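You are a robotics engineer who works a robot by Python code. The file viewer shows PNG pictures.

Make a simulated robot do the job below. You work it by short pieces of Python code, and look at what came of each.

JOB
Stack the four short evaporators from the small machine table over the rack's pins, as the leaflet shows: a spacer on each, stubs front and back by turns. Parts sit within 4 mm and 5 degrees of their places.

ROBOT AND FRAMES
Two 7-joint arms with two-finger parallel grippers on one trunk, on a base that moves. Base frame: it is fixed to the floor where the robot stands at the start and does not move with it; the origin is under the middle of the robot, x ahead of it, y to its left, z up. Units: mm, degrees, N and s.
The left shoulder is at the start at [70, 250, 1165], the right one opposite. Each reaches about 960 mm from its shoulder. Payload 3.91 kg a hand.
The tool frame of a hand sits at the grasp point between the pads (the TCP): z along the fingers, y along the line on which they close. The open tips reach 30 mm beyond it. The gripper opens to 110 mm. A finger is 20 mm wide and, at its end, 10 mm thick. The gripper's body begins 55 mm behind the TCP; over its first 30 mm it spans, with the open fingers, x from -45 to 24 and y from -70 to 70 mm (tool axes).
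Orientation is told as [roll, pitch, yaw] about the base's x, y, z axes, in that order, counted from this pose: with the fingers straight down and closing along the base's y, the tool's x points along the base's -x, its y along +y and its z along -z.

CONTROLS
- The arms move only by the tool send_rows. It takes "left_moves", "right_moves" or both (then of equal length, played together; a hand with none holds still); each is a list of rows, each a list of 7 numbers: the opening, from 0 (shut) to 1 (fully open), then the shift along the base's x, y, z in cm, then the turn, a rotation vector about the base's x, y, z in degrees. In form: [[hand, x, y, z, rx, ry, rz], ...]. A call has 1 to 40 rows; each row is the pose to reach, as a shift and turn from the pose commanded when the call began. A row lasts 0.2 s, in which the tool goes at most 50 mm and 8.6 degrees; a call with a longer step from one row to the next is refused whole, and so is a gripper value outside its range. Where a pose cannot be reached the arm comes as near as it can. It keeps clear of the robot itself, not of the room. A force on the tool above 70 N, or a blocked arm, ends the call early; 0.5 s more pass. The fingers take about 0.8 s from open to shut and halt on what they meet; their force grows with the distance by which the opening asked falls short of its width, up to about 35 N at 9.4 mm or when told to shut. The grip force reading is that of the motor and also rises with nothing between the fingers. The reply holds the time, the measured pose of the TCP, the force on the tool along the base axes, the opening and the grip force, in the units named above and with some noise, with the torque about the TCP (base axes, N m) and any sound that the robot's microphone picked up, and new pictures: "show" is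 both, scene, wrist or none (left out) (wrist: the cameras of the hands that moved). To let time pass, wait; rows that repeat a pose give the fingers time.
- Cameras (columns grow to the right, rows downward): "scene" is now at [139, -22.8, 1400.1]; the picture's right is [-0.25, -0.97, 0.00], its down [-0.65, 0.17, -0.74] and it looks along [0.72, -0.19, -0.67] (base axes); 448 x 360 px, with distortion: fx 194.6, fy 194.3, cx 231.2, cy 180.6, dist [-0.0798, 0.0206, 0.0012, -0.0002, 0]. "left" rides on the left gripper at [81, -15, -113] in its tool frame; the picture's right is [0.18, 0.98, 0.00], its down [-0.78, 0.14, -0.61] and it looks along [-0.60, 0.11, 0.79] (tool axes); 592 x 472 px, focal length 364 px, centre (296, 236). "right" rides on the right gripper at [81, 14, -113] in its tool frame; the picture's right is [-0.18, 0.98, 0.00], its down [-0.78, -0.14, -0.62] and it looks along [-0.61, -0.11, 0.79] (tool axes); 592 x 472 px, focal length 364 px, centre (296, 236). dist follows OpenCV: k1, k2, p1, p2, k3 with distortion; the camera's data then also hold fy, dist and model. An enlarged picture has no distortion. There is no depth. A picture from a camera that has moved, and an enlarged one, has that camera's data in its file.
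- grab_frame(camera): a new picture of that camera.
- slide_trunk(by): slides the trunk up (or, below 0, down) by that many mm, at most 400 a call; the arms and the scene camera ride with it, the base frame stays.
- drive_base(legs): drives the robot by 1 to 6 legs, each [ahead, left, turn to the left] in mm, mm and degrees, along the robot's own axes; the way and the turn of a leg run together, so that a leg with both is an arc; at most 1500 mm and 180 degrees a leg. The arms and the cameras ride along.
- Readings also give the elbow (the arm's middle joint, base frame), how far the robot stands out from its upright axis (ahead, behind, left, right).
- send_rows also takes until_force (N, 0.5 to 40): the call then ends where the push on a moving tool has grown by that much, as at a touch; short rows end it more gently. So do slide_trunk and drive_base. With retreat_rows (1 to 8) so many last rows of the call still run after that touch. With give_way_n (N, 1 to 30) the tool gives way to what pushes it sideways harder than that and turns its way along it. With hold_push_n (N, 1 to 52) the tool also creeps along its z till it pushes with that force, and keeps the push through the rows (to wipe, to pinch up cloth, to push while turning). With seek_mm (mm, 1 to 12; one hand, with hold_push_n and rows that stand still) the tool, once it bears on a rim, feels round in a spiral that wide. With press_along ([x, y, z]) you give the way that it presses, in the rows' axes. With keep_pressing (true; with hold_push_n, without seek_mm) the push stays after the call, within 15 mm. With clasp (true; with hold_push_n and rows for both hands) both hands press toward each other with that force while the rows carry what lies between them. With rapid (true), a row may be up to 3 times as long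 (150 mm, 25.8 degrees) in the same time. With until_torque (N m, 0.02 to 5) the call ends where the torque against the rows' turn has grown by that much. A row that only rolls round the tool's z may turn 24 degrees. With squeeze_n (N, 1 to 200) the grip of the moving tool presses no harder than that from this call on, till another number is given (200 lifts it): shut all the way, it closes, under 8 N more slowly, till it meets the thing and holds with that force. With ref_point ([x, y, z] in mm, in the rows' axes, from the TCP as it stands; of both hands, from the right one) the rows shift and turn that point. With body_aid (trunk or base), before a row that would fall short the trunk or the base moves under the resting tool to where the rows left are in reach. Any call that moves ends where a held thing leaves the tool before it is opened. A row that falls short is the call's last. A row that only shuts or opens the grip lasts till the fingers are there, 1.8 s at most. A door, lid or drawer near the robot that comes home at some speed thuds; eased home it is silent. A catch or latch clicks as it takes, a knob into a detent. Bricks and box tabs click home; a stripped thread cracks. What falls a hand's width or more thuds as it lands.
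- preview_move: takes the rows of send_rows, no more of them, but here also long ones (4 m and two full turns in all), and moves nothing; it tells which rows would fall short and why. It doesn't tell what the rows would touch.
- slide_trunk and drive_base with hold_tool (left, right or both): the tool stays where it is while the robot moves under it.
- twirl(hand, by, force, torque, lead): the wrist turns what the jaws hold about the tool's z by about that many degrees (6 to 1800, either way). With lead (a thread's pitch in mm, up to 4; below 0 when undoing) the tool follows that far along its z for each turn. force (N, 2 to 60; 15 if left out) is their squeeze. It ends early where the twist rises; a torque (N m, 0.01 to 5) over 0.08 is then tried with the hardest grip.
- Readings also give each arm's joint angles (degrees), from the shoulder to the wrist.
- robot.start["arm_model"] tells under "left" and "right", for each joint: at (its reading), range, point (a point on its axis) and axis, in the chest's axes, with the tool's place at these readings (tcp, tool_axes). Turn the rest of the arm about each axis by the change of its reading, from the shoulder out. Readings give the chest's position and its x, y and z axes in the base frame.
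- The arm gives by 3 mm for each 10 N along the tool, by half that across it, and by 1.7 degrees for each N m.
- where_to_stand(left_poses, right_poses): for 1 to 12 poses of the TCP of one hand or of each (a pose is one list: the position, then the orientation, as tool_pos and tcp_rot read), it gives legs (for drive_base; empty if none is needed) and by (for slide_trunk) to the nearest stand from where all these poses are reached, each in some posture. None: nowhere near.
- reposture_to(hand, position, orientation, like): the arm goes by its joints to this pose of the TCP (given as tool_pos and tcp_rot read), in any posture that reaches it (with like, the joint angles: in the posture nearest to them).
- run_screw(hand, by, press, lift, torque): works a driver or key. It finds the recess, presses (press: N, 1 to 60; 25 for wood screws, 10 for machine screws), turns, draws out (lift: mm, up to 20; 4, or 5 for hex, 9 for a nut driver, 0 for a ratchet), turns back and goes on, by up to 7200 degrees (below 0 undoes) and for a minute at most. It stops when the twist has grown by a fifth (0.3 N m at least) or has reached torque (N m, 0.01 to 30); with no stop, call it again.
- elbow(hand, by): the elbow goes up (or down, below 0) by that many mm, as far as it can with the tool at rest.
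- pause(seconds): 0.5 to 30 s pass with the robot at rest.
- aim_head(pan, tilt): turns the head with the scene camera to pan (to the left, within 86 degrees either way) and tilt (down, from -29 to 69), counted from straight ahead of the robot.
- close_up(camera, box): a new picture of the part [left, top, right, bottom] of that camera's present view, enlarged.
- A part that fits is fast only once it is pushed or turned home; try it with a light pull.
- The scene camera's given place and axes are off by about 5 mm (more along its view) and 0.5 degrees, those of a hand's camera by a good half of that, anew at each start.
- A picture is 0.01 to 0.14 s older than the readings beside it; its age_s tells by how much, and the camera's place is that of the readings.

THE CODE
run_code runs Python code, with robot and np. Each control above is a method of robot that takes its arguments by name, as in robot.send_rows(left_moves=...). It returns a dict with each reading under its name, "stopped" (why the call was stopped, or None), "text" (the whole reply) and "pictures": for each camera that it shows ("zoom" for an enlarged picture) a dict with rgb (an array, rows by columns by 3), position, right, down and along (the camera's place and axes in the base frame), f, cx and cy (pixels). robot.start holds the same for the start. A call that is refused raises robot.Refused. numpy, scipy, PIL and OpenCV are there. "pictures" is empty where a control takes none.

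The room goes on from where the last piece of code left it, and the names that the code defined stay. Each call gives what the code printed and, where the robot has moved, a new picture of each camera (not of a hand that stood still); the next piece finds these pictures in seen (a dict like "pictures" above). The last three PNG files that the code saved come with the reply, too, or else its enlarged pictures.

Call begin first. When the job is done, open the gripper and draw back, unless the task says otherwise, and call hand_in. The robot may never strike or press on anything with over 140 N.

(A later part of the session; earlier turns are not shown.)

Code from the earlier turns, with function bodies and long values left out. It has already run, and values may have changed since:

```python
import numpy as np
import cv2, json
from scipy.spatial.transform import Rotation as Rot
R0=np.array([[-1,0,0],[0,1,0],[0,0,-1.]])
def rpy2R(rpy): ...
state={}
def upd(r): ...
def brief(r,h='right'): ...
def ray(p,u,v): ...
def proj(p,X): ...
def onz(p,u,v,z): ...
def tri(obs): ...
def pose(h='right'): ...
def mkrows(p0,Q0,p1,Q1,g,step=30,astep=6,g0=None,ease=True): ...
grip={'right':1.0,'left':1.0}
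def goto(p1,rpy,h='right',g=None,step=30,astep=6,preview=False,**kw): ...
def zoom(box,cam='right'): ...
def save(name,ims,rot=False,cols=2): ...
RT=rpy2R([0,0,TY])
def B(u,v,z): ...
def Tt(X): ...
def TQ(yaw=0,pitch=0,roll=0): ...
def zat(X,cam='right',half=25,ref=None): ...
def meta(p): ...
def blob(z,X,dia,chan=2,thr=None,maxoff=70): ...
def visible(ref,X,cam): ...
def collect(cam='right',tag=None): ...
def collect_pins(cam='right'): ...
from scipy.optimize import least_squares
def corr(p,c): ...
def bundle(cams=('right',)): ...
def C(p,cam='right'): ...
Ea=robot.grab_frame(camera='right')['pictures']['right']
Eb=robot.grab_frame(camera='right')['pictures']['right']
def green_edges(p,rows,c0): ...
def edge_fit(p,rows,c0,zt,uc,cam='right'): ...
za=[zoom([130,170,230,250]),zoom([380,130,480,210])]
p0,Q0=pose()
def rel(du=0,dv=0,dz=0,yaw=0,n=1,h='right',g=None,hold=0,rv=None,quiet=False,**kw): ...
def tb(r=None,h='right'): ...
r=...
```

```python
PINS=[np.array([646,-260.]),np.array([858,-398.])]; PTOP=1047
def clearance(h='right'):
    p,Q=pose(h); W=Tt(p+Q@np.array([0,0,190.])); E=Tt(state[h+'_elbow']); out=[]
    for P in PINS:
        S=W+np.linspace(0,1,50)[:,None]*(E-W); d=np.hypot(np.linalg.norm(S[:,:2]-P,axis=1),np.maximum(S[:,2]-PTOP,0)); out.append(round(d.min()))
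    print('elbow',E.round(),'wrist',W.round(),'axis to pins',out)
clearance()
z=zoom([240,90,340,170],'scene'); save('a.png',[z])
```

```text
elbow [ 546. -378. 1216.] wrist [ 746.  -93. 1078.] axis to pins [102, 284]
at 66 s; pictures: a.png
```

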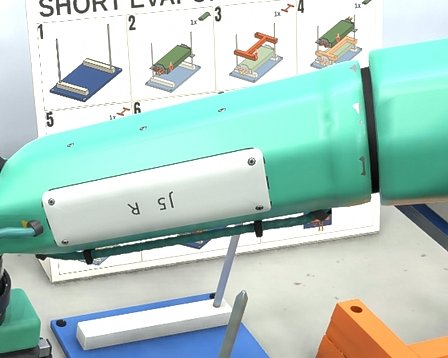

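```python
r=rel(g=0,n=1,hold=4,squeeze_n=22); upd(robot.pause(seconds=0.6)); tb()
G1=(Tt(pose()[0]),state['right_tcp_rot'])
r=rel(0,0,20,n=6,until_force=15); upd(robot.pause(seconds=0.8)); tb()
```

```text
t 67.9 stop None uvz [743.4 -93.9 887.9] rpy [-0.2 -0.2  0.5] F [-0.4 -0.3 -0.2] T [0.14 0.01 0.03] w 105.9 gf 20.9
t 68.5 stop None uvz [743.4 -93.8 887.9] rpy [-0.2 -0.2  0.4] F [ 0.7 -0.2  1.1] T [ 0.13 -0.02  0.01] w 105.9 gf 20.8
t 70.2 stop None uvz [744.6 -93.5 908.4] rpy [-0.3 -0.2  0.4] F [-0.1 -0.  -2.1] T [0.01 0.02 0.01] w 105.9 gf 21.0
t 71.0 stop None uvz [744.7 -93.2 907.9] rpy [-0.3 -0.2  0.4] F [-0.6 -0.2 -3.7] T [-0.02  0.04  0.02] w 105.9 gf 20.7
at 71 s; pictures: scene, right
```

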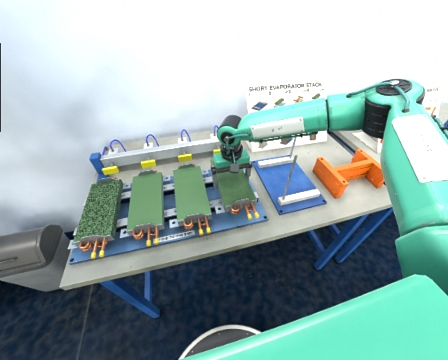

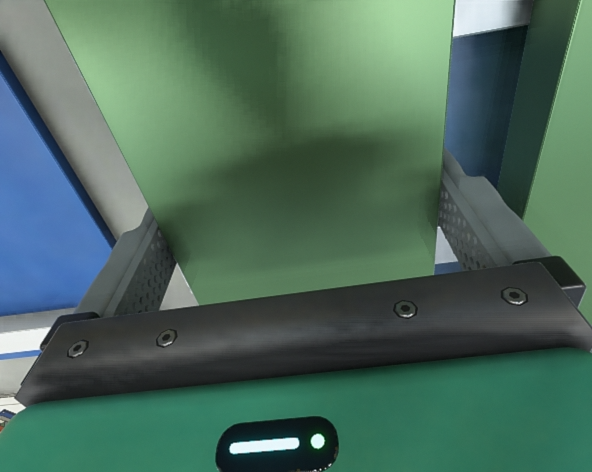

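```python
r=goto(B(745,-93,1110),TQ(0),step=20)
r=goto(B(749.5,-329,1110),TQ(0),step=20); upd(robot.pause(seconds=0.6)); tb(); clearance()
CAML=np.array([81,-15,-113.])
Q=TQ(-75,-78); cam=B(640,60,1010); p=cam-Q@R0@CAML; print(Tt(p))
print(goto(p,Q,h='left',preview=True))
z=zoom([255,85,345,160],'scene'); save('a.png',[z])
```

```text
t 73.9 stop None pos [698.8, -277.3, 1109.5] rot [0.0, 0.2, -14.3] F [0.5, 0.0, -2.0] T [0.02, 0.0, 0.03] w 105.9 gf 20.7
t 77.8 stop None pos [644.0, -505.0, 1110.2] rot [0.4, 0.0, -14.8] F [-0.3, -0.1, -3.2] T [0.01, 0.0, -0.01] w 105.9 gf 20.4
t 78.4 stop None uvz [ 749.9 -327.7 1110.1] rpy [ 0.4  0.1 -0.3] F [ 1.2  1.2 -3.2] T [-0.03 -0.03  0.  ] w 105.9 gf 20.0
elbow [ 418. -504. 1272.] wrist [ 750. -329. 1300.] axis to pins [271, 284]
[ 687.46  -59.15 1065.74]
every row is in reach
at 78 s; pictures: scene, right, a.png
```

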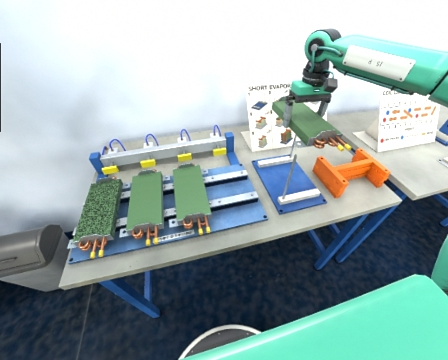

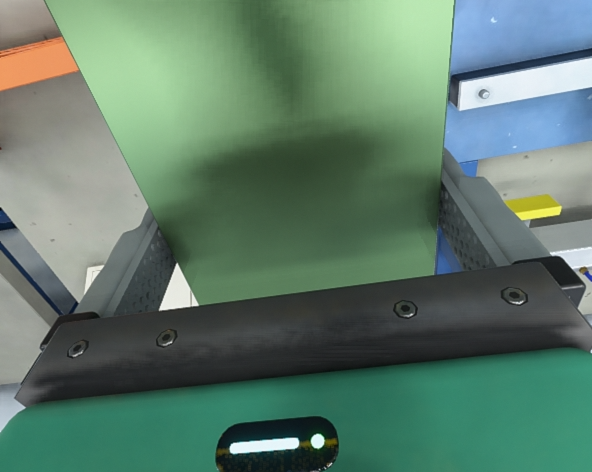

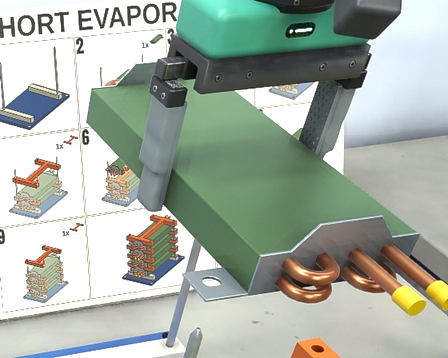

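```python
QL=TQ(-80,-78); PL=B(640,60,1010)-QL@R0@CAML; print(Tt(PL))
pm=PL+np.array([0,0,90.])
print(goto(pm,QL,h='left',preview=True))
r=goto(pm,QL,h='left'); print(r['left_joint angles'],Tt(r['left_elbow']))
r=goto(PL,QL,h='left',step=20); print(r['left_joint angles'],Tt(r['left_elbow']))
```

```text
[ 676.89  -62.83 1065.74]
left hand would fall short: row 20 (row 20: joint 7 at its end (1 is at the shoulder); short by 12.0 mm and 2.0 degrees; another posture of the arm reaches the last pose; with body_aid the robot looks for a place from which the rows are in reach)
t 83.0 stop None pos [643.1, -216.3, 1154.1] rot [-5.0, -76.0, -88.0] F [-0.6, 0.5, 0.3] T [-0.01, -0.01, -0.02] w 110.4 gf 0.0
[96.1, 30.4, -91.2, 110.6, -92.1, 13.9, -171.1] [ 553.24  491.17 1203.  ]
t 84.9 stop None pos [635.1, -229.0, 1066.6] rot [-0.3, -78.1, -94.2] F [0.0, 0.5, 0.2] T [-0.01, 0.0, 0.02] w 110.4 gf 0.1
[88.4, 28.1, -96.9, 109.0, -110.5, 5.3, -163.3] [ 558.35  480.2  1153.6 ]
at 85 s; pictures: scene, left
```

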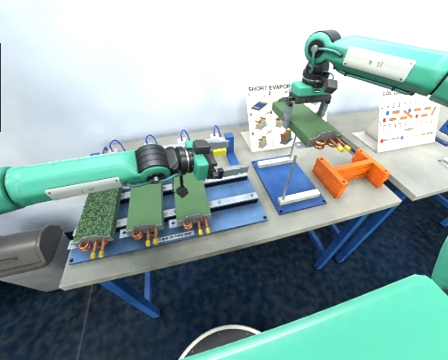

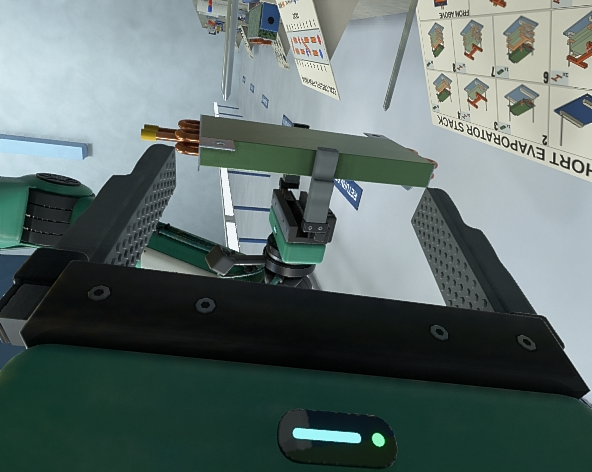

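```python
r=goto(B(749.5,-329,1083),TQ(0),step=6,until_force=4); upd(robot.pause(seconds=0.8)); tb()
PT=[B(646,-260,1046),B(858,-398,1046)]
def look(dz=3):
    ref=robot.grab_frame(camera='left')['pictures']['left']
    zl=[zat(X+[0,0,dz],'left',40,ref) for X in PT]
    ref=robot.grab_frame(camera='scene')['pictures']['scene']
    zs=[zat(X+[0,0,dz],'scene',30,ref) for X in PT]
    up=lambda z: cv2.resize(z['rgb'][60:300,74:374],None,fx=2,fy=2,interpolation=cv2.INTER_CUBIC)[:472,:592]
    save('a.png',[zl[0]['rgb'][::-1,::-1],zl[1]['rgb'][::-1,::-1],up(zs[0]),up(zs[1])])
    return zl,zs
zl,zs=look()
```

```text
t 87.3 stop None pos [642.9, -505.4, 1084.8] rot [-0.1, -0.3, -14.8] F [-0.1, -0.4, -2.5] T [0.01, -0.02, 0.01] w 105.9 gf 20.5
t 88.1 stop None uvz [ 749.  -328.3 1084.9] rpy [-0.1 -0.2 -0.1] F [-0.1  0.6 -3. ] T [ 0.01 -0.02 -0.03] w 105.9 gf 20.7
at 88 s; pictures: scene, right, a.png
```

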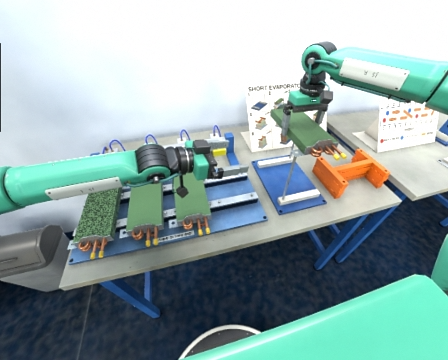

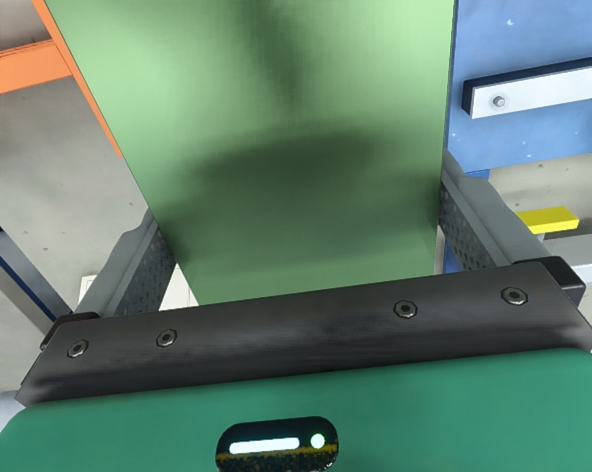

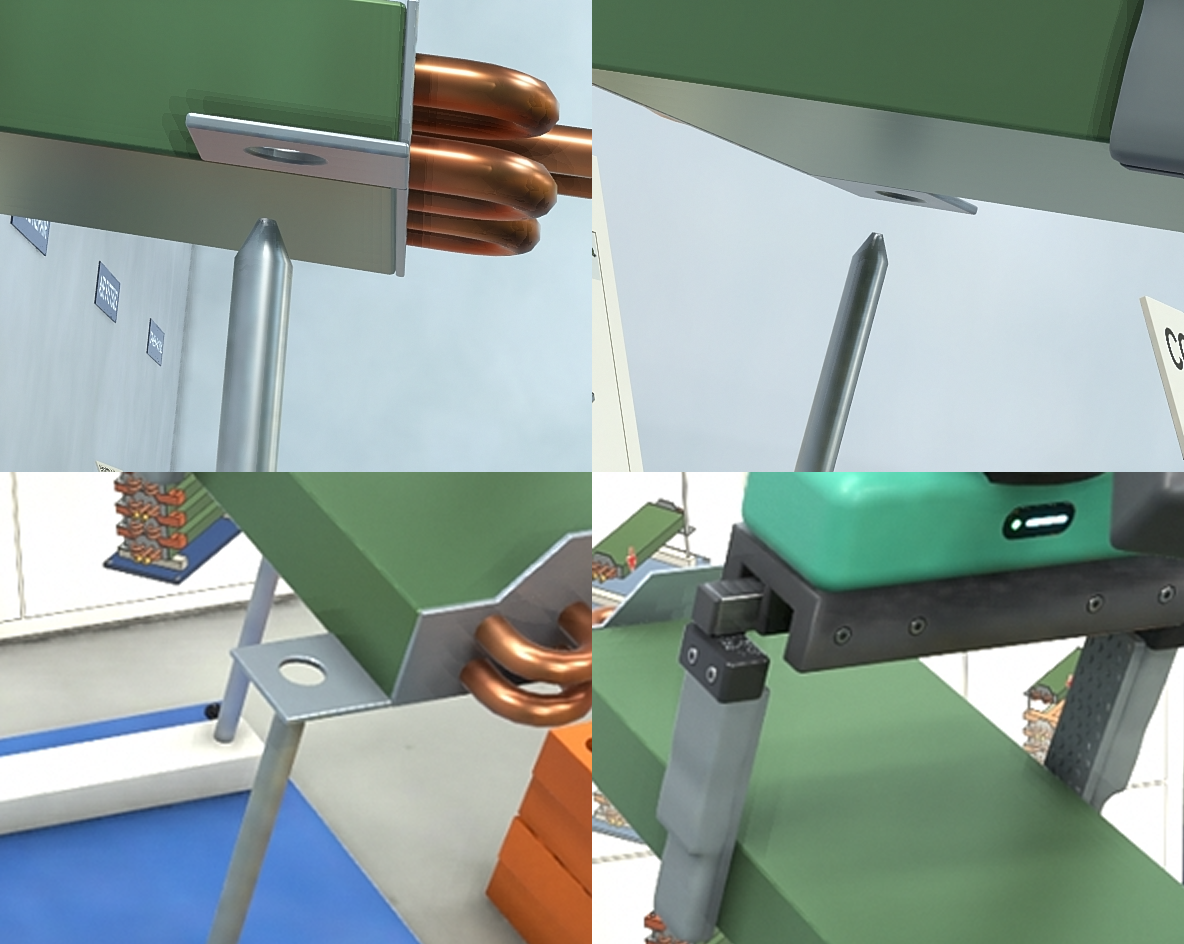

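```python
def solve_align(zl,zs,near,far,scn):
    # each: (pin axis pixel, hole pixel) in a.png mosaic coordinates
    def cl(p,k): return (592-(p[0]-592*k),472-p[1])
    def cs(p): return (74+p[0]/2,60+(p[1]-472)/2)
    A=[];b=[];ctr=np.array([752,-329.])
    for z,pp,P in [(zl[0],near and [cl(p,0) for p in near],PINS[0]),(zl[1],far and [cl(p,1) for p in far],PINS[1]),(zs[0],scn and [cs(p) for p in scn],PINS[0])]:
        if not pp: continue
        o,d0=ray(z,*pp[0]); _,d1=ray(z,*pp[1]); o=Tt(o);d0=Tt(d0);d1=Tt(d1)
        D=np.linalg.norm(P-o[:2]); da=np.arctan2(d1[1],d1[0])-np.arctan2(d0[1],d0[0]); n=np.array([-d0[1],d0[0]]);n/=np.linalg.norm(n)
        r_=P-ctr; A.append([n[0],n[1],(-n[0]*r_[1]+n[1]*r_[0])*np.pi/180]); b.append(D*da)
    A=np.array(A);b=np.array(b)
    x=np.linalg.lstsq(np.vstack([A/0.3,np.diag([1/5,1/3,1/1.0])]),np.r_[b/0.3,0,0,0],rcond=None)[0]
    print('lateral offsets',b,'-> correction du,dv,yaw',-x); return -x
c=solve_align(zl,zs,[(267,219),(287,157)],[(878,233),(900,196)],[(288,722),(302,670)])
r=rel(c[0],c[1],-4,yaw=c[2],n=3,hold=2,until_force=4); upd(robot.pause(seconds=0.6)); tb()
zl,zs=look()
```

```text
lateral offsets [-1.99 -2.54  0.34] -> correction du,dv,yaw [ 2.58 -1.27  0.41]
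t 89.3 stop None uvz [ 751.6 -330.  1078.9] rpy [ 0.  -0.1  0.3] F [-0.2 -0.6 -2.3] T [-0.02 -0.03  0.02] w 105.9 gf 20.7
t 89.9 stop None uvz [ 751.5 -330.  1078.8] rpy [ 0.  -0.1  0.3] F [-0.5  0.2 -3.5] T [-0.03 -0.03 -0.02] w 105.9 gf 20.5
at 90 s; pictures: scene, right, a.png
```

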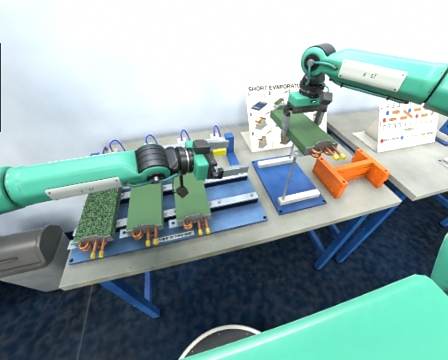

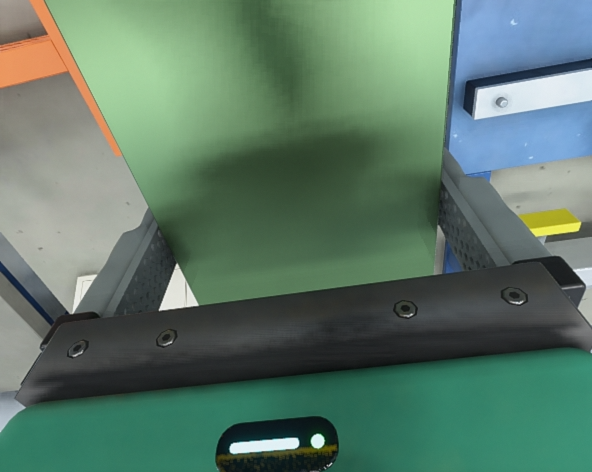

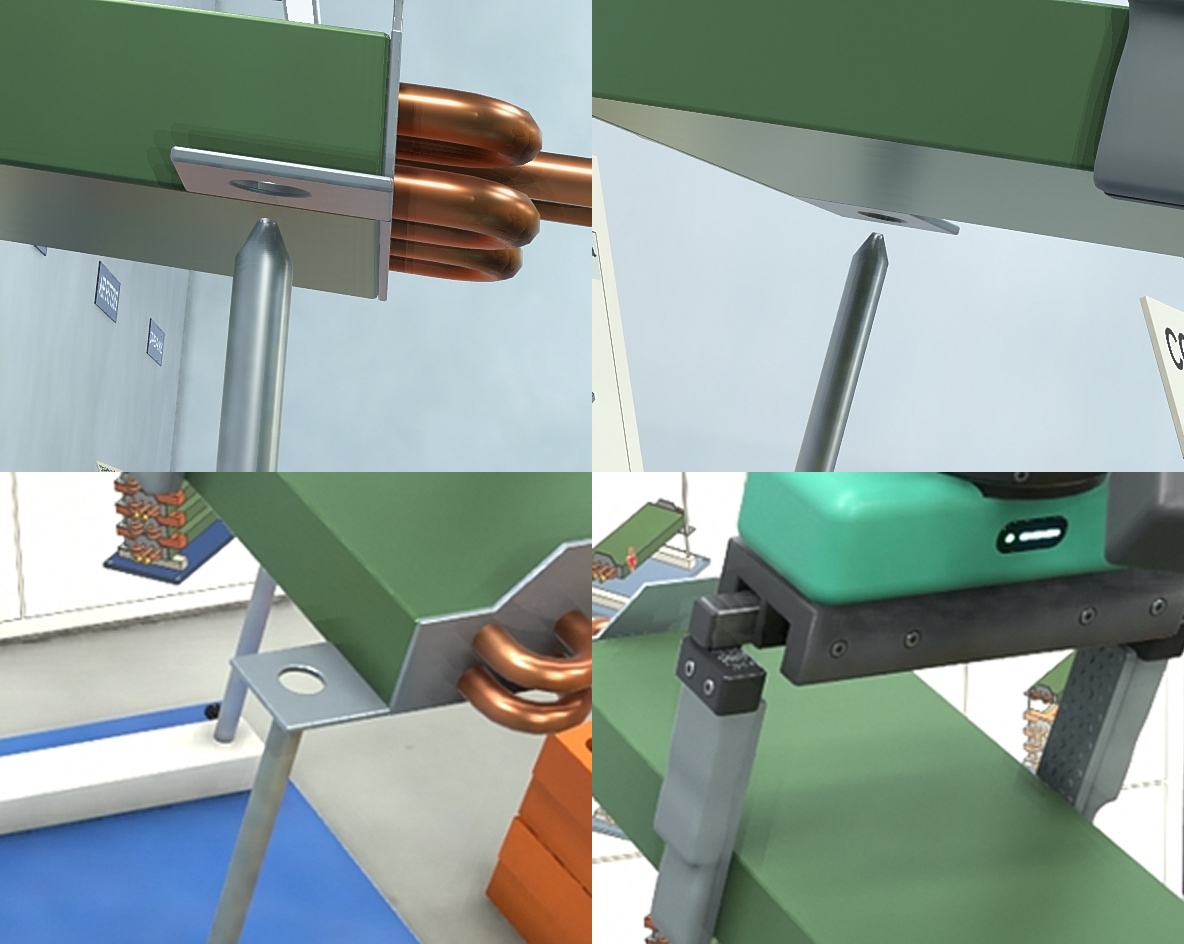

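```python
r=rel(0,0,-25,n=10,until_force=4); upd(robot.pause(seconds=0.6)); tb()
zl,zs=look(-8)
```

```text
t 92.4 stop None uvz [ 751.3 -329.5 1055.3] rpy [ 0.  -0.1  0.3] F [-0.1 -0.4 -3.4] T [-0.02  0.    0.  ] w 105.9 gf 20.6
t 93.0 stop None uvz [ 751.  -329.5 1055.6] rpy [ 0.  -0.1  0.3] F [-0.8  0.1 -3.8] T [-0.01  0.01  0.  ] w 105.9 gf 20.2
at 93 s; pictures: scene, right, a.png
```

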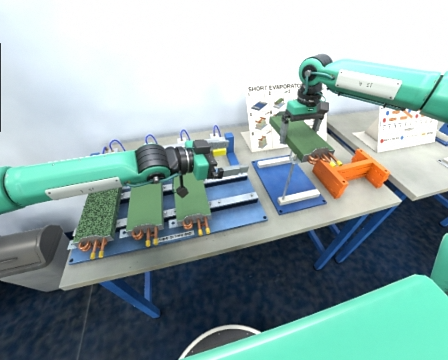

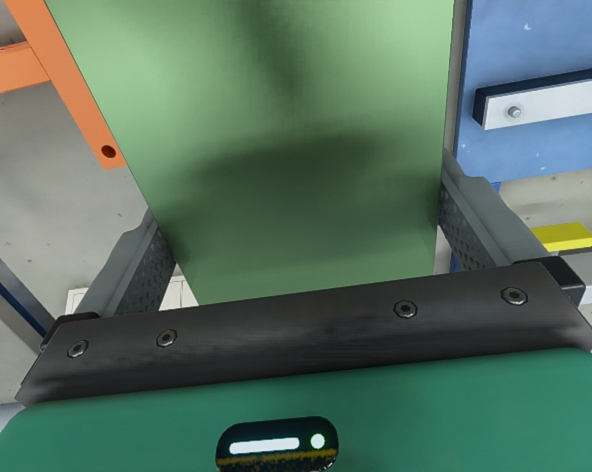

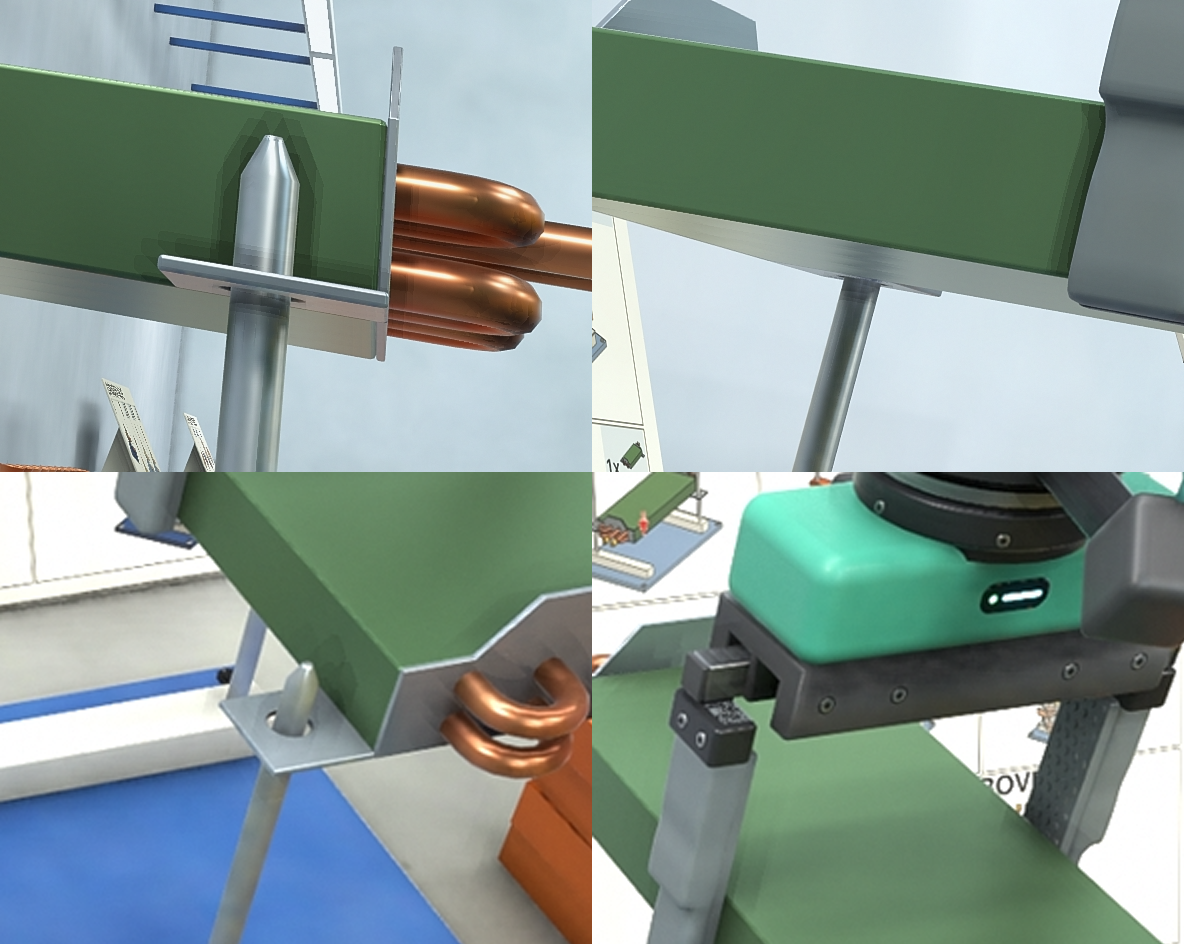

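```python
r=rel(0.3,0,-55,n=12,until_force=5); clearance()
if not r['stopped']: r=rel(0,0,-55,n=12,until_force=5); clearance()
upd(robot.pause(seconds=0.6)); tb()
z=zoom([255,110,345,200],'scene'); zz=robot.grab_frame(camera='left')['pictures']['left']; save('a.png',[z['rgb'],zz['rgb'][::-1,::-1]])
```

```text
t 95.9 stop None uvz [ 753.  -329.9 1000.8] rpy [ 0.  -0.1  0.3] F [-0.5 -0.1 -3.5] T [-0.    0.01  0.02] w 105.9 gf 20.8
elbow [ 425. -509. 1236.] wrist [ 753. -330. 1191.] axis to pins [188, 191]
t 98.8 stop None uvz [ 752.8 -328.7  944.8] rpy [ 0.1 -0.1  0.2] F [-0.7  0.6 -2.5] T [-0.01  0.03  0.02] w 105.9 gf 20.9
elbow [ 433. -508. 1222.] wrist [ 752. -329. 1135.] axis to pins [150, 154]
t 99.4 stop None uvz [ 752.9 -328.5  944.8] rpy [ 0.  -0.1  0.3] F [ 0.   0.  -2.9] T [0.01 0.01 0.02] w 105.9 gf 20.1
at 99 s; pictures: scene, right, a.png
```

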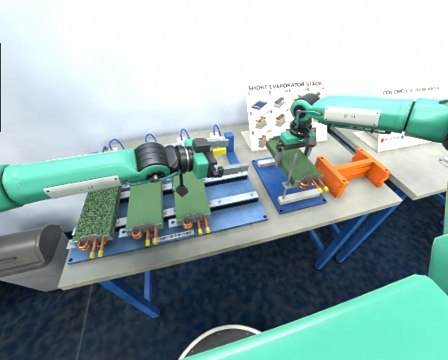

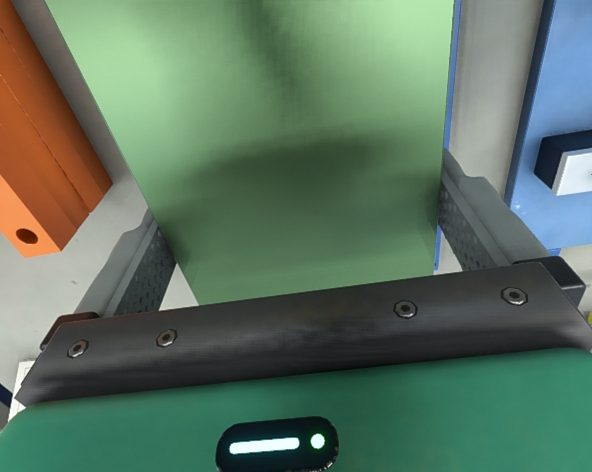

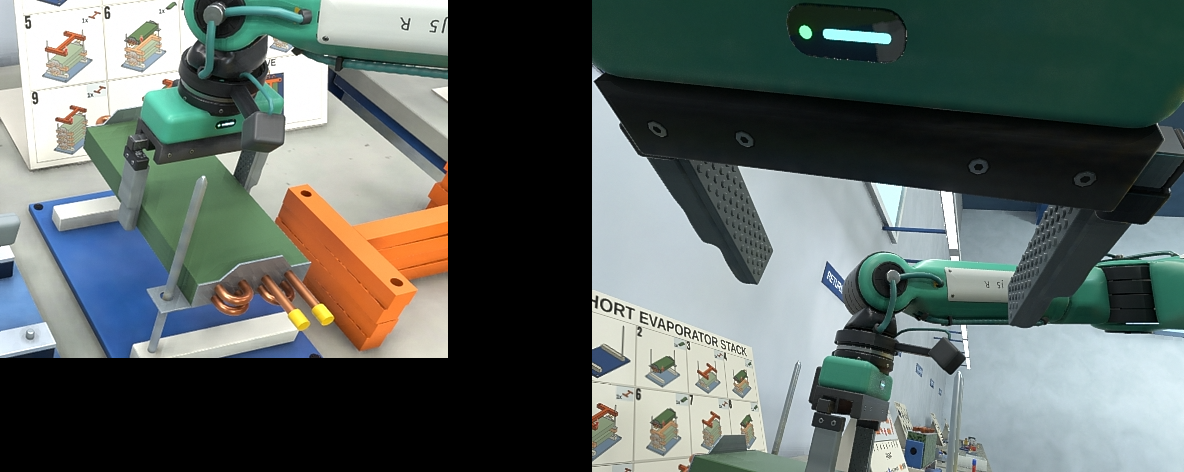

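```python
r=rel(-0.5,-0.5,-55,n=12,until_force=5); clearance()
if not r['stopped']: r=rel(0,0,-22,n=14,until_force=4); clearance()
upd(robot.pause(seconds=0.8)); tb()
z=zoom([250,135,335,220],'scene'); save('a.png',[z['rgb']])
```

```text
t 102.3 stop None uvz [ 750.3 -329.8  890.1] rpy [ 0.  -0.1  0.3] F [ 0.9 -0.5 -2.3] T [0.02 0.04 0.02] w 105.9 gf 21.0
elbow [ 440. -503. 1199.] wrist [ 750. -330. 1080.] axis to pins [122, 132]
t 105.2 stop stopped in row 12 (right hand): the force on the tool changed by as much as was asked; the commanded pose now lies on the row's line, as far along as the tool got uvz [ 752.3 -330.   876.6] rpy [ 0.  -0.2  0.3] F [ 0.4 -0.1 -2.4] T [-0.05 -0.09 -0.02] w 105.9 gf 20.4
elbow [ 444. -506. 1195.] wrist [ 752. -330. 1067.] axis to pins [119, 128]
t 106.0 stop None uvz [ 752.1 -329.8  876.7] rpy [-0.1 -0.2  0.4] F [ 0.6  0.2 -3.5] T [ 0.01 -0.03 -0.02] w 105.9 gf 20.7
at 106 s; pictures: scene, right, a.png
```

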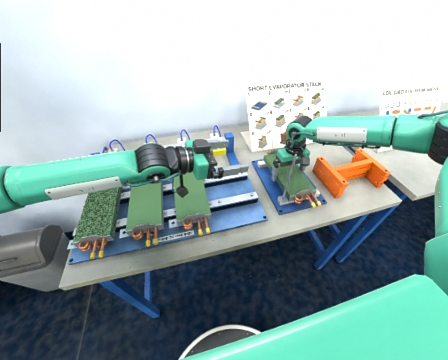

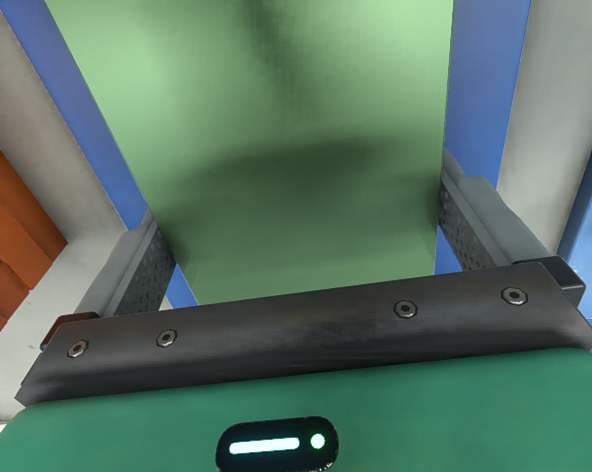

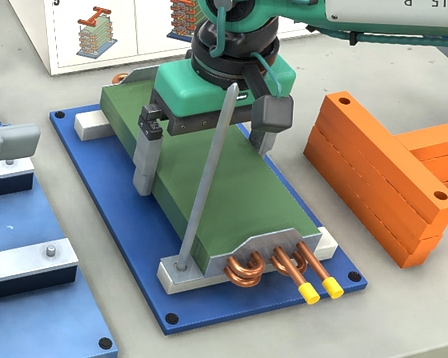

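```python
r=rel(0,0,-0.8,n=1,hold=3)
r=rel(g=1,n=1,hold=4); tb()
r=rel(0,0,40,n=8,until_force=5)
if not r['stopped']: r=rel(0,0,195,n=10)
clearance()
z=zoom([250,135,335,220],'scene'); save('a.png',[z['rgb']])
```

```text
t 106.9 stop None uvz [ 752.3 -330.5  876.6] rpy [ 0.  -0.2  0.4] F [-0.3 -0.3  2. ] T [0.14 0.1  0.14] w 105.9 gf 20.9
t 108.7 stop None uvz [ 752.1 -330.7  875.1] rpy [ 0.  -0.1  0.4] F [-0.1  0.1 -0.9] T [ 0.01 -0.01 -0.03] w 109.9 gf 0.2
t 108.7 stop None uvz [ 752.1 -330.7  875.1] rpy [ 0.  -0.1  0.4] F [-0.1  0.1 -0.9] T [ 0.01 -0.01 -0.03] w 109.9 gf 0.2
t 110.8 stop None uvz [ 749.9 -330.2  915.3] rpy [ 0.  -0.1  0.4] F [ 0.5 -0.4 -0.3] T [0.01 0.01 0.03] w 109.9 gf 0.0
t 113.4 stop None uvz [ 750.8 -329.3 1108.9] rpy [ 0.  -0.1  0.2] F [-0.   0.4 -0.4] T [-0.01 -0.    0.02] w 109.9 gf 0.0
elbow [ 418. -503. 1273.] wrist [ 750. -329. 1299.] axis to pins [271, 282]
at 113 s; pictures: scene, right, a.png
```

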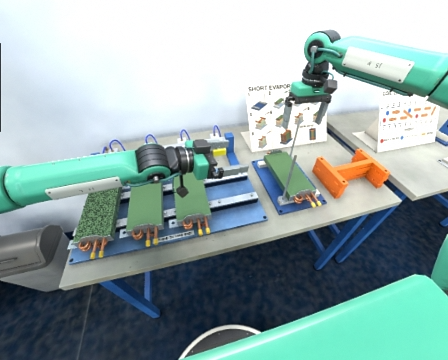

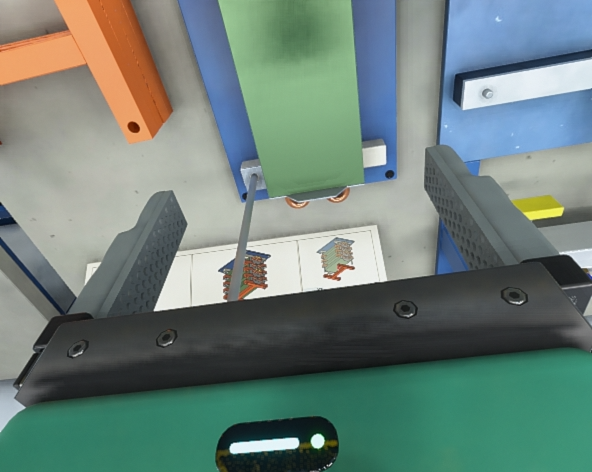

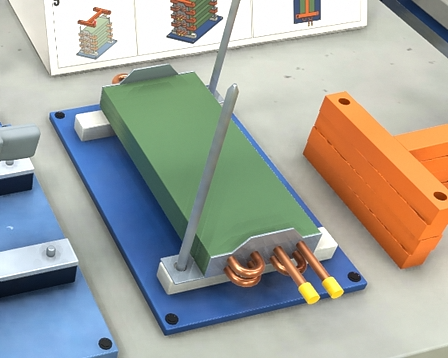

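```python
HOLES=np.array([[106,69],[106,-69],[-106,69],[-106,-69.]])
def rot2(a): a=np.radians(a); return np.array([[np.cos(a),-np.sin(a)],[np.sin(a),np.cos(a)]])
def hole_pts(x): return [B(*(x[:2]+rot2(x[3])@h),x[2]) for h in HOLES]
def sp_blob(z,X):
    u,v=proj(z,X)[0]; d=np.dot(X-z['position'],z['along']); dpx=11*z['f']/d
    g=z['rgb'][...,1].astype(float); 
    y0,y1=int(max(0,v-1.2*dpx)),int(v+1.2*dpx); x0,x1=int(max(0,u-1.2*dpx)),int(u+1.2*dpx)
    hi=np.percentile(g[y0:y1,x0:x1],60)
    for fr in (0.72,0.8,0.62,0.86):
        b=blob(z,X,11,chan=1,thr=hi*fr,maxoff=1.2*dpx)
        if b: return b
def measure_spacer(x0,show=True):
    upd(robot.pause(seconds=0.6)); ref=robot.grab_frame(camera='right')['pictures']['right']; O=[];ims=[]
    for i,X in enumerate(hole_pts(x0)):
        z=C(zat(X,'right',40,C(ref))); b=sp_blob(z,X); im=z['rgb'].copy()
        if b: O.append((i,z,b[1],b[2])); cv2.drawMarker(im,(int(b[1]),int(b[2])),(0,255,255),0,15,1)
        ims.append(cv2.resize(im,None,fx=.5,fy=.5,interpolation=cv2.INTER_AREA))
    def res(x):
        P=hole_pts(x); return np.concatenate([(proj(z,P[i])[0]-[u,v])*np.dot(P[i]-z['position'],z['along'])/z['f'] for i,z,u,v in O])
    s=least_squares(res,x0); print('holes',len(O),'spacer u,v,z,yaw',s.x,'res',s.fun.round(1))
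    if show: save('a.png',ims,cols=4)
    return s.x
r=goto(B(698,-500,1105),TQ(-90))
SP=measure_spacer(np.array([698.5,-592.6,892,-88.2]))
```

```text
t 117.3 stop None pos [550.4, -659.2, 1106.2] rot [-0.3, 0.1, -104.2] F [0.7, 0.1, 0.5] T [0.0, 0.02, 0.01] w 109.9 gf 0.0
holes 4 spacer u,v,z,yaw [ 699.34 -589.81  895.92  -88.24] res [ 0.3 -0.1 -0.3 -0.3  0.2  0.1 -0.2  0.2]
at 118 s; pictures: scene, right, a.png
```

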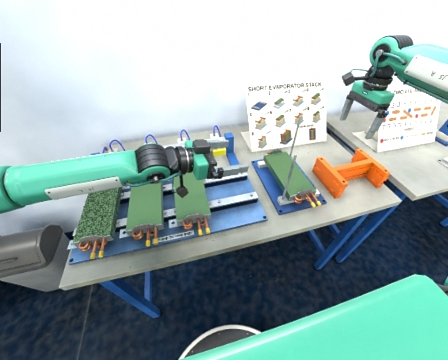

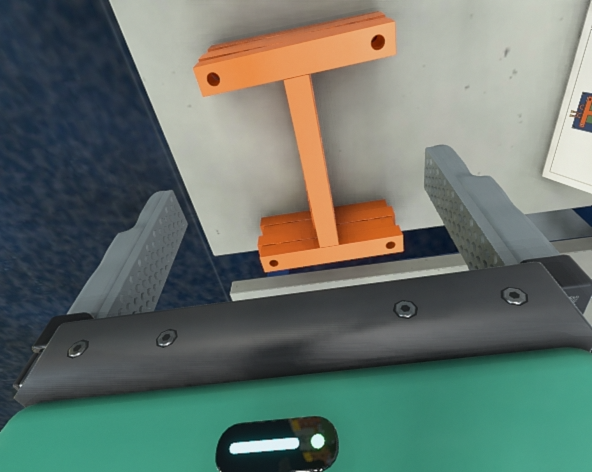

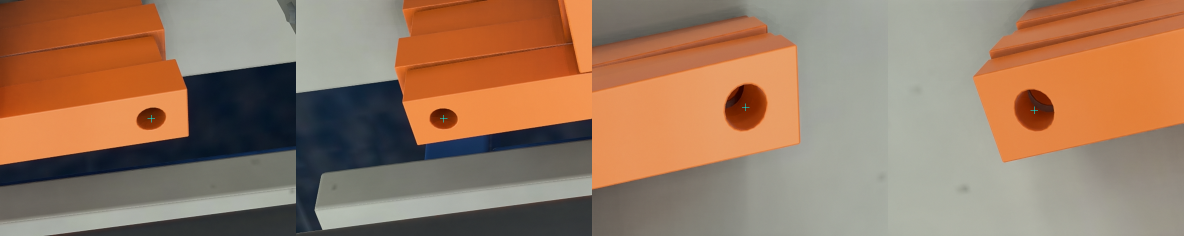

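```python
def servo(P,Q,h='right',tol=0.6,n=2,**kw):
    for i in range(n):
        upd(robot.pause(seconds=0.5)); p,Qc=pose(h)
        e=np.linalg.norm(P-p); a=np.degrees(Rot.from_matrix(Q@Qc.T).magnitude())
        if e<tol and a<0.25: break
        rows=mkrows(p,Qc,P,Q,grip[h]); rows=rows+[rows[-1]]*2
        upd(robot.send_rows(**{h+'_moves':rows},**kw))
    tb(None,h)
r=goto(B(SP[0],SP[1],1105),TQ(SP[3]),g=0.45)
r=goto(B(SP[0],SP[1],945),TQ(SP[3])); servo(B(SP[0],SP[1],945),TQ(SP[3])); clearance()
```

```text
t 119.8 stop None pos [530.5, -746.1, 1104.8] rot [0.1, -0.1, -102.9] F [-0.9, -0.2, 0.3] T [0.02, -0.02, -0.01] w 56.1 gf 0.0
t 121.9 stop None pos [528.0, -746.2, 944.8] rot [0.0, -0.1, -102.9] F [0.4, 0.8, 0.1] T [-0.02, 0.0, 0.0] w 49.1 gf 0.1
t 124.3 stop None uvz [ 698.9 -589.5  945.2] rpy [ -0.1   0.1 -88.4] F [-0.5  0.4  0.1] T [-0.01 -0.01  0.  ] w 49.1 gf 0.0
elbow [ 331. -563. 1204.] wrist [ 699. -590. 1135.] axis to pins [340, 264]
at 124 s; pictures: scene, right
```

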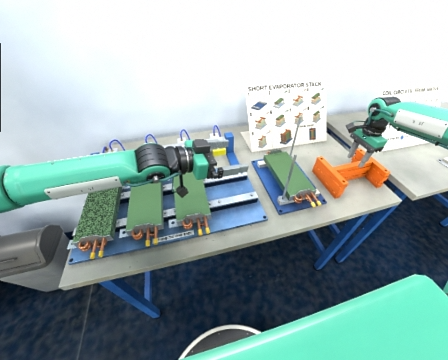

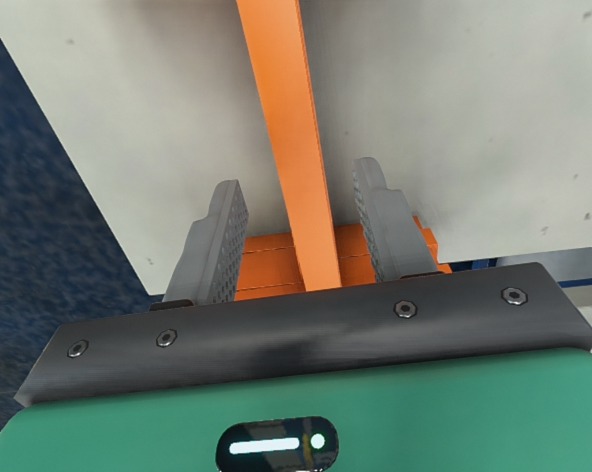

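```python
r=goto(B(SP[0],SP[1],911.5),TQ(SP[3]),step=5,until_force=4); servo(B(SP[0],SP[1],911.5),TQ(SP[3]),n=1)
r=rel(g=0,n=1,hold=4,squeeze_n=25); upd(robot.pause(seconds=0.6)); tb()
GS=Tt(pose()[0])
r=rel(0,0,20,n=6,until_force=10); upd(robot.pause(seconds=0.8)); tb()
z=zoom([305,125,400,205],'scene'); save('a.png',[z['rgb']])
```

```text
t 126.6 stop None pos [530.4, -746.3, 912.3] rot [-0.1, 0.0, -102.9] F [-0.4, 0.3, -0.8] T [0.04, 0.01, -0.02] w 49.1 gf 0.2
t 127.8 stop None uvz [ 699.5 -589.   908.9] rpy [  0.4  -0.1 -87.8] F [-0.2 -0.1 -0.2] T [ 0.02 -0.01 -0.01] w 49.1 gf 0.0
t 130.0 stop None uvz [ 699.4 -589.2  909.3] rpy [  0.1   0.1 -87.9] F [-1.7 -0.2  1.3] T [ 0.06 -0.02  0.03] w 21.5 gf 22.9
t 130.6 stop None uvz [ 699.4 -589.2  909.3] rpy [  0.1   0.1 -87.9] F [-1.1 -0.4  2.1] T [-0.1  -0.03 -0.04] w 21.5 gf 23.3
t 132.2 stop None uvz [ 699.4 -587.3  930.4] rpy [  0.1   0.2 -87.9] F [ 0.4  0.  -2.3] T [ 0.01 -0.02 -0.01] w 21.5 gf 23.3
t 133.0 stop None uvz [ 701.1 -587.8  929.8] rpy [  0.1   0.2 -87.9] F [-0.9  0.2 -0.3] T [ 0.03 -0.03  0.  ] w 21.5 gf 23.0
at 133 s; pictures: scene, right, a.png
```

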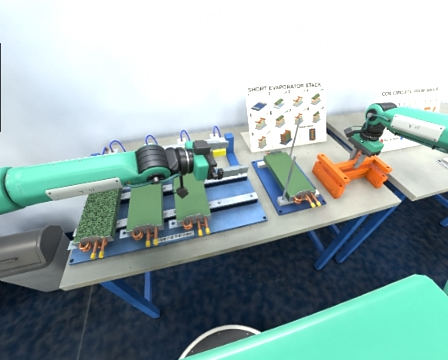

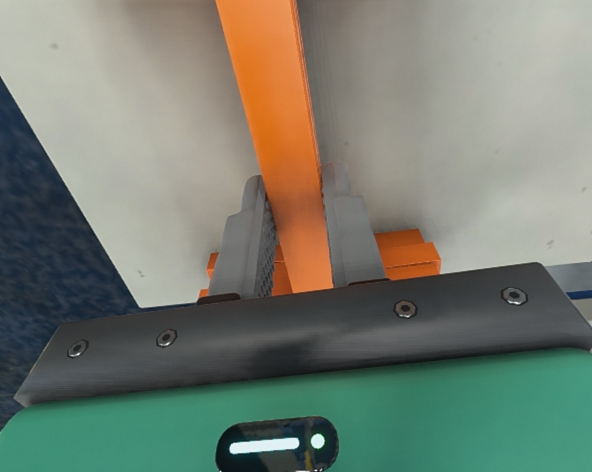

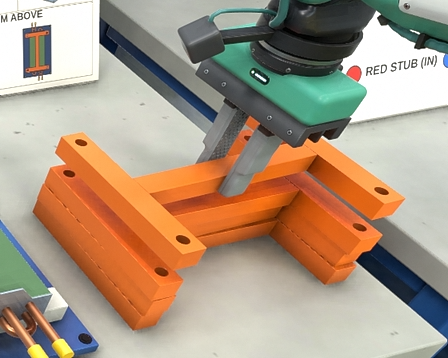

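```python
r=goto(B(700,-588,1115),TQ(-88),step=25)
r=goto(B(752,-329.5,1115),TQ(0.3),step=25,astep=5)
r=goto(B(752,-329.5,1085),TQ(0.3),step=6,until_force=4); upd(robot.pause(seconds=0.8)); tb()
zl,zs=look()
```

```text
t 135.4 stop None pos [529.7, -744.3, 1117.6] rot [-0.1, -0.2, -102.5] F [0.0, -0.5, -1.4] T [0.01, 0.0, 0.01] w 21.5 gf 22.9
t 139.8 stop None pos [645.0, -508.4, 1114.2] rot [0.5, -0.2, -14.5] F [0.2, -1.1, -1.7] T [0.02, 0.06, 0.01] w 21.5 gf 22.7
t 141.5 stop None pos [645.5, -505.9, 1083.2] rot [-0.2, 0.3, -14.0] F [-0.4, -0.4, -1.7] T [0.03, 0.01, 0.01] w 21.5 gf 22.6
t 142.3 stop None uvz [ 751.6 -328.2 1083.4] rpy [-0.1  0.3  0.5] F [-0.5  0.3 -0.7] T [-0.02  0.06 -0.03] w 21.5 gf 23.1
at 142 s; pictures: scene, right, a.png
```

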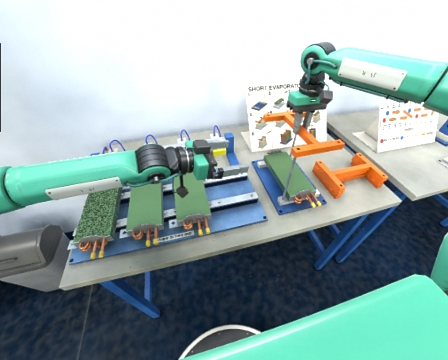

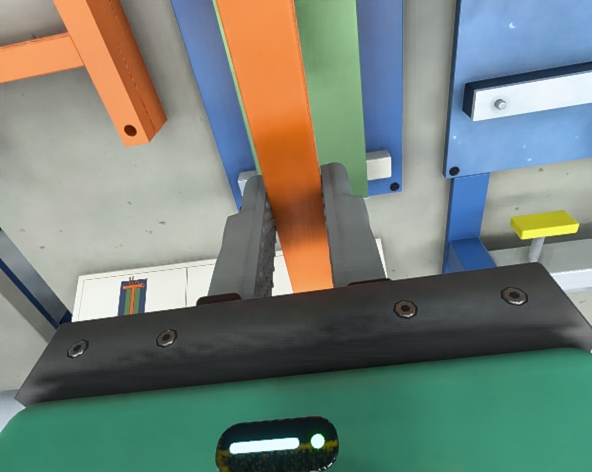

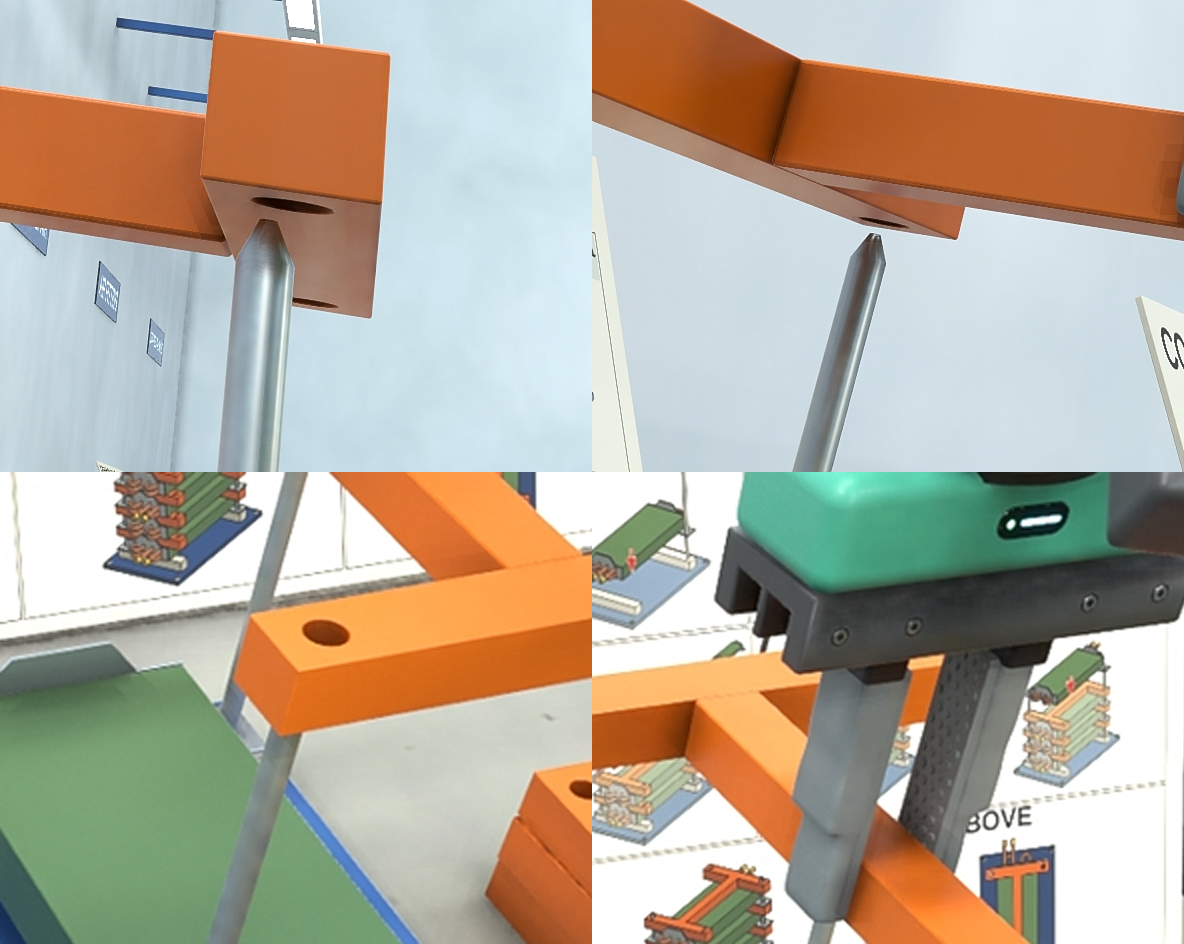

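```python
c=solve_align(zl,zs,[(268,220),(292,205)],[(875,234),(885,222)],[(283,738),(326,632)])
r=rel(c[0],c[1],0.5,yaw=c[2],n=2,hold=3,until_force=4); upd(robot.pause(seconds=0.6)); tb()
zl,zs=look()
```

```text
lateral offsets [-3.07 -1.43 -2.55] -> correction du,dv,yaw [ 2.49  0.07 -0.43]
t 143.5 stop None uvz [ 752.8 -329.1 1084.8] rpy [-0.2  0.2  0.1] F [-0.1 -0.4 -1.1] T [-0.02  0.    0.  ] w 21.5 gf 23.2
t 144.1 stop None uvz [ 752.7 -329.1 1084.9] rpy [-0.2  0.2  0.1] F [-1.  -0.3 -1.2] T [-0.02 -0.01 -0.01] w 21.5 gf 22.6
at 144 s; pictures: scene, a.png
```

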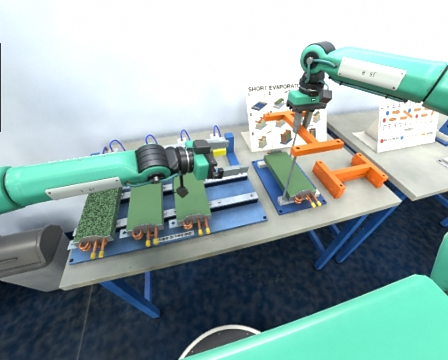

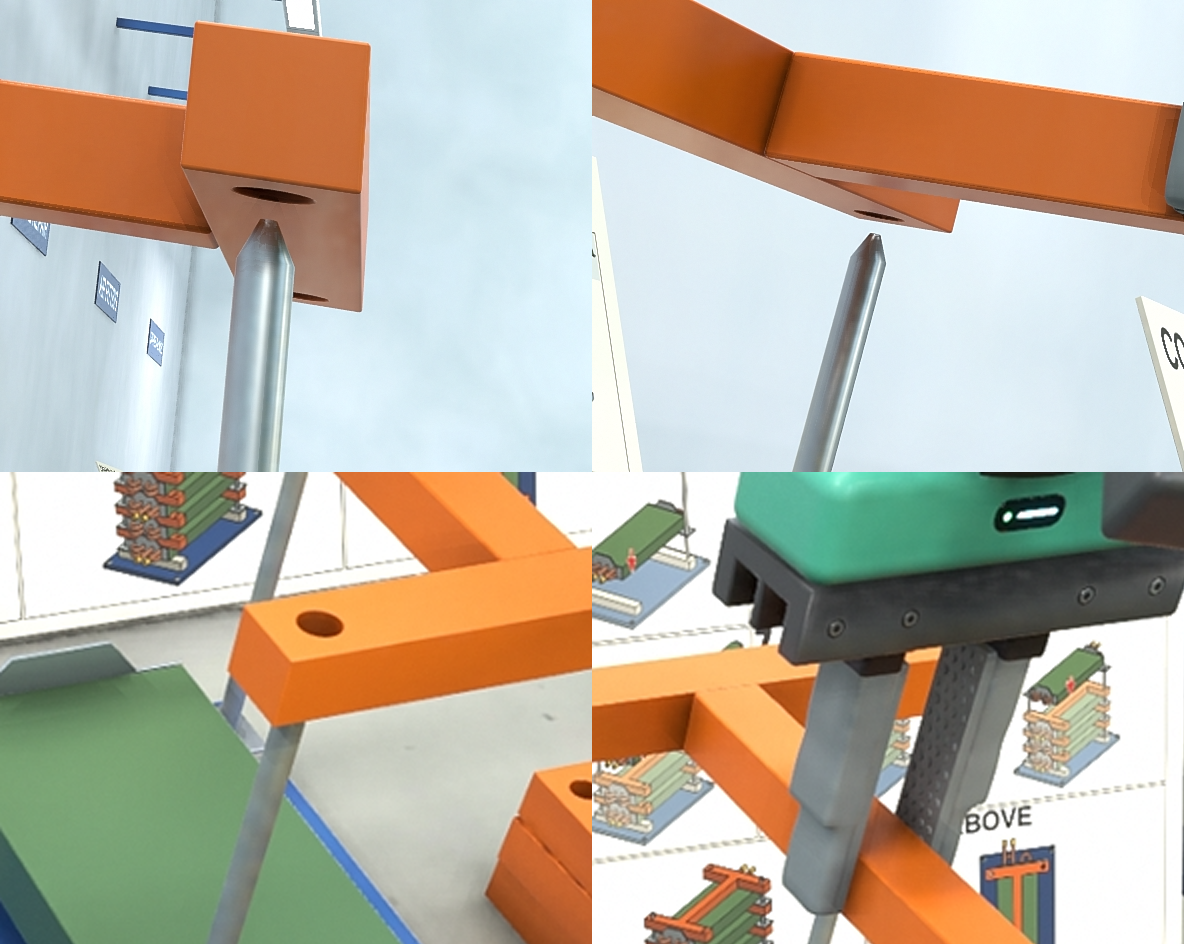

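```python
r=rel(0.3,0,-35,n=14,until_force=4); upd(robot.pause(seconds=0.6)); tb()
zl,zs=look(-8)
```

```text
t 147.3 stop None uvz [ 755.  -329.6 1049.8] rpy [-0.3  0.2  0.1] F [-0.5 -0.4 -1.3] T [0.01 0.01 0.  ] w 21.5 gf 23.3
t 147.9 stop None uvz [ 754.9 -329.8 1049.9] rpy [-0.2  0.2  0.1] F [ 0.1  0.2 -1.4] T [-0.02 -0.01 -0.02] w 21.5 gf 22.9
at 148 s; pictures: scene, right, a.png
```

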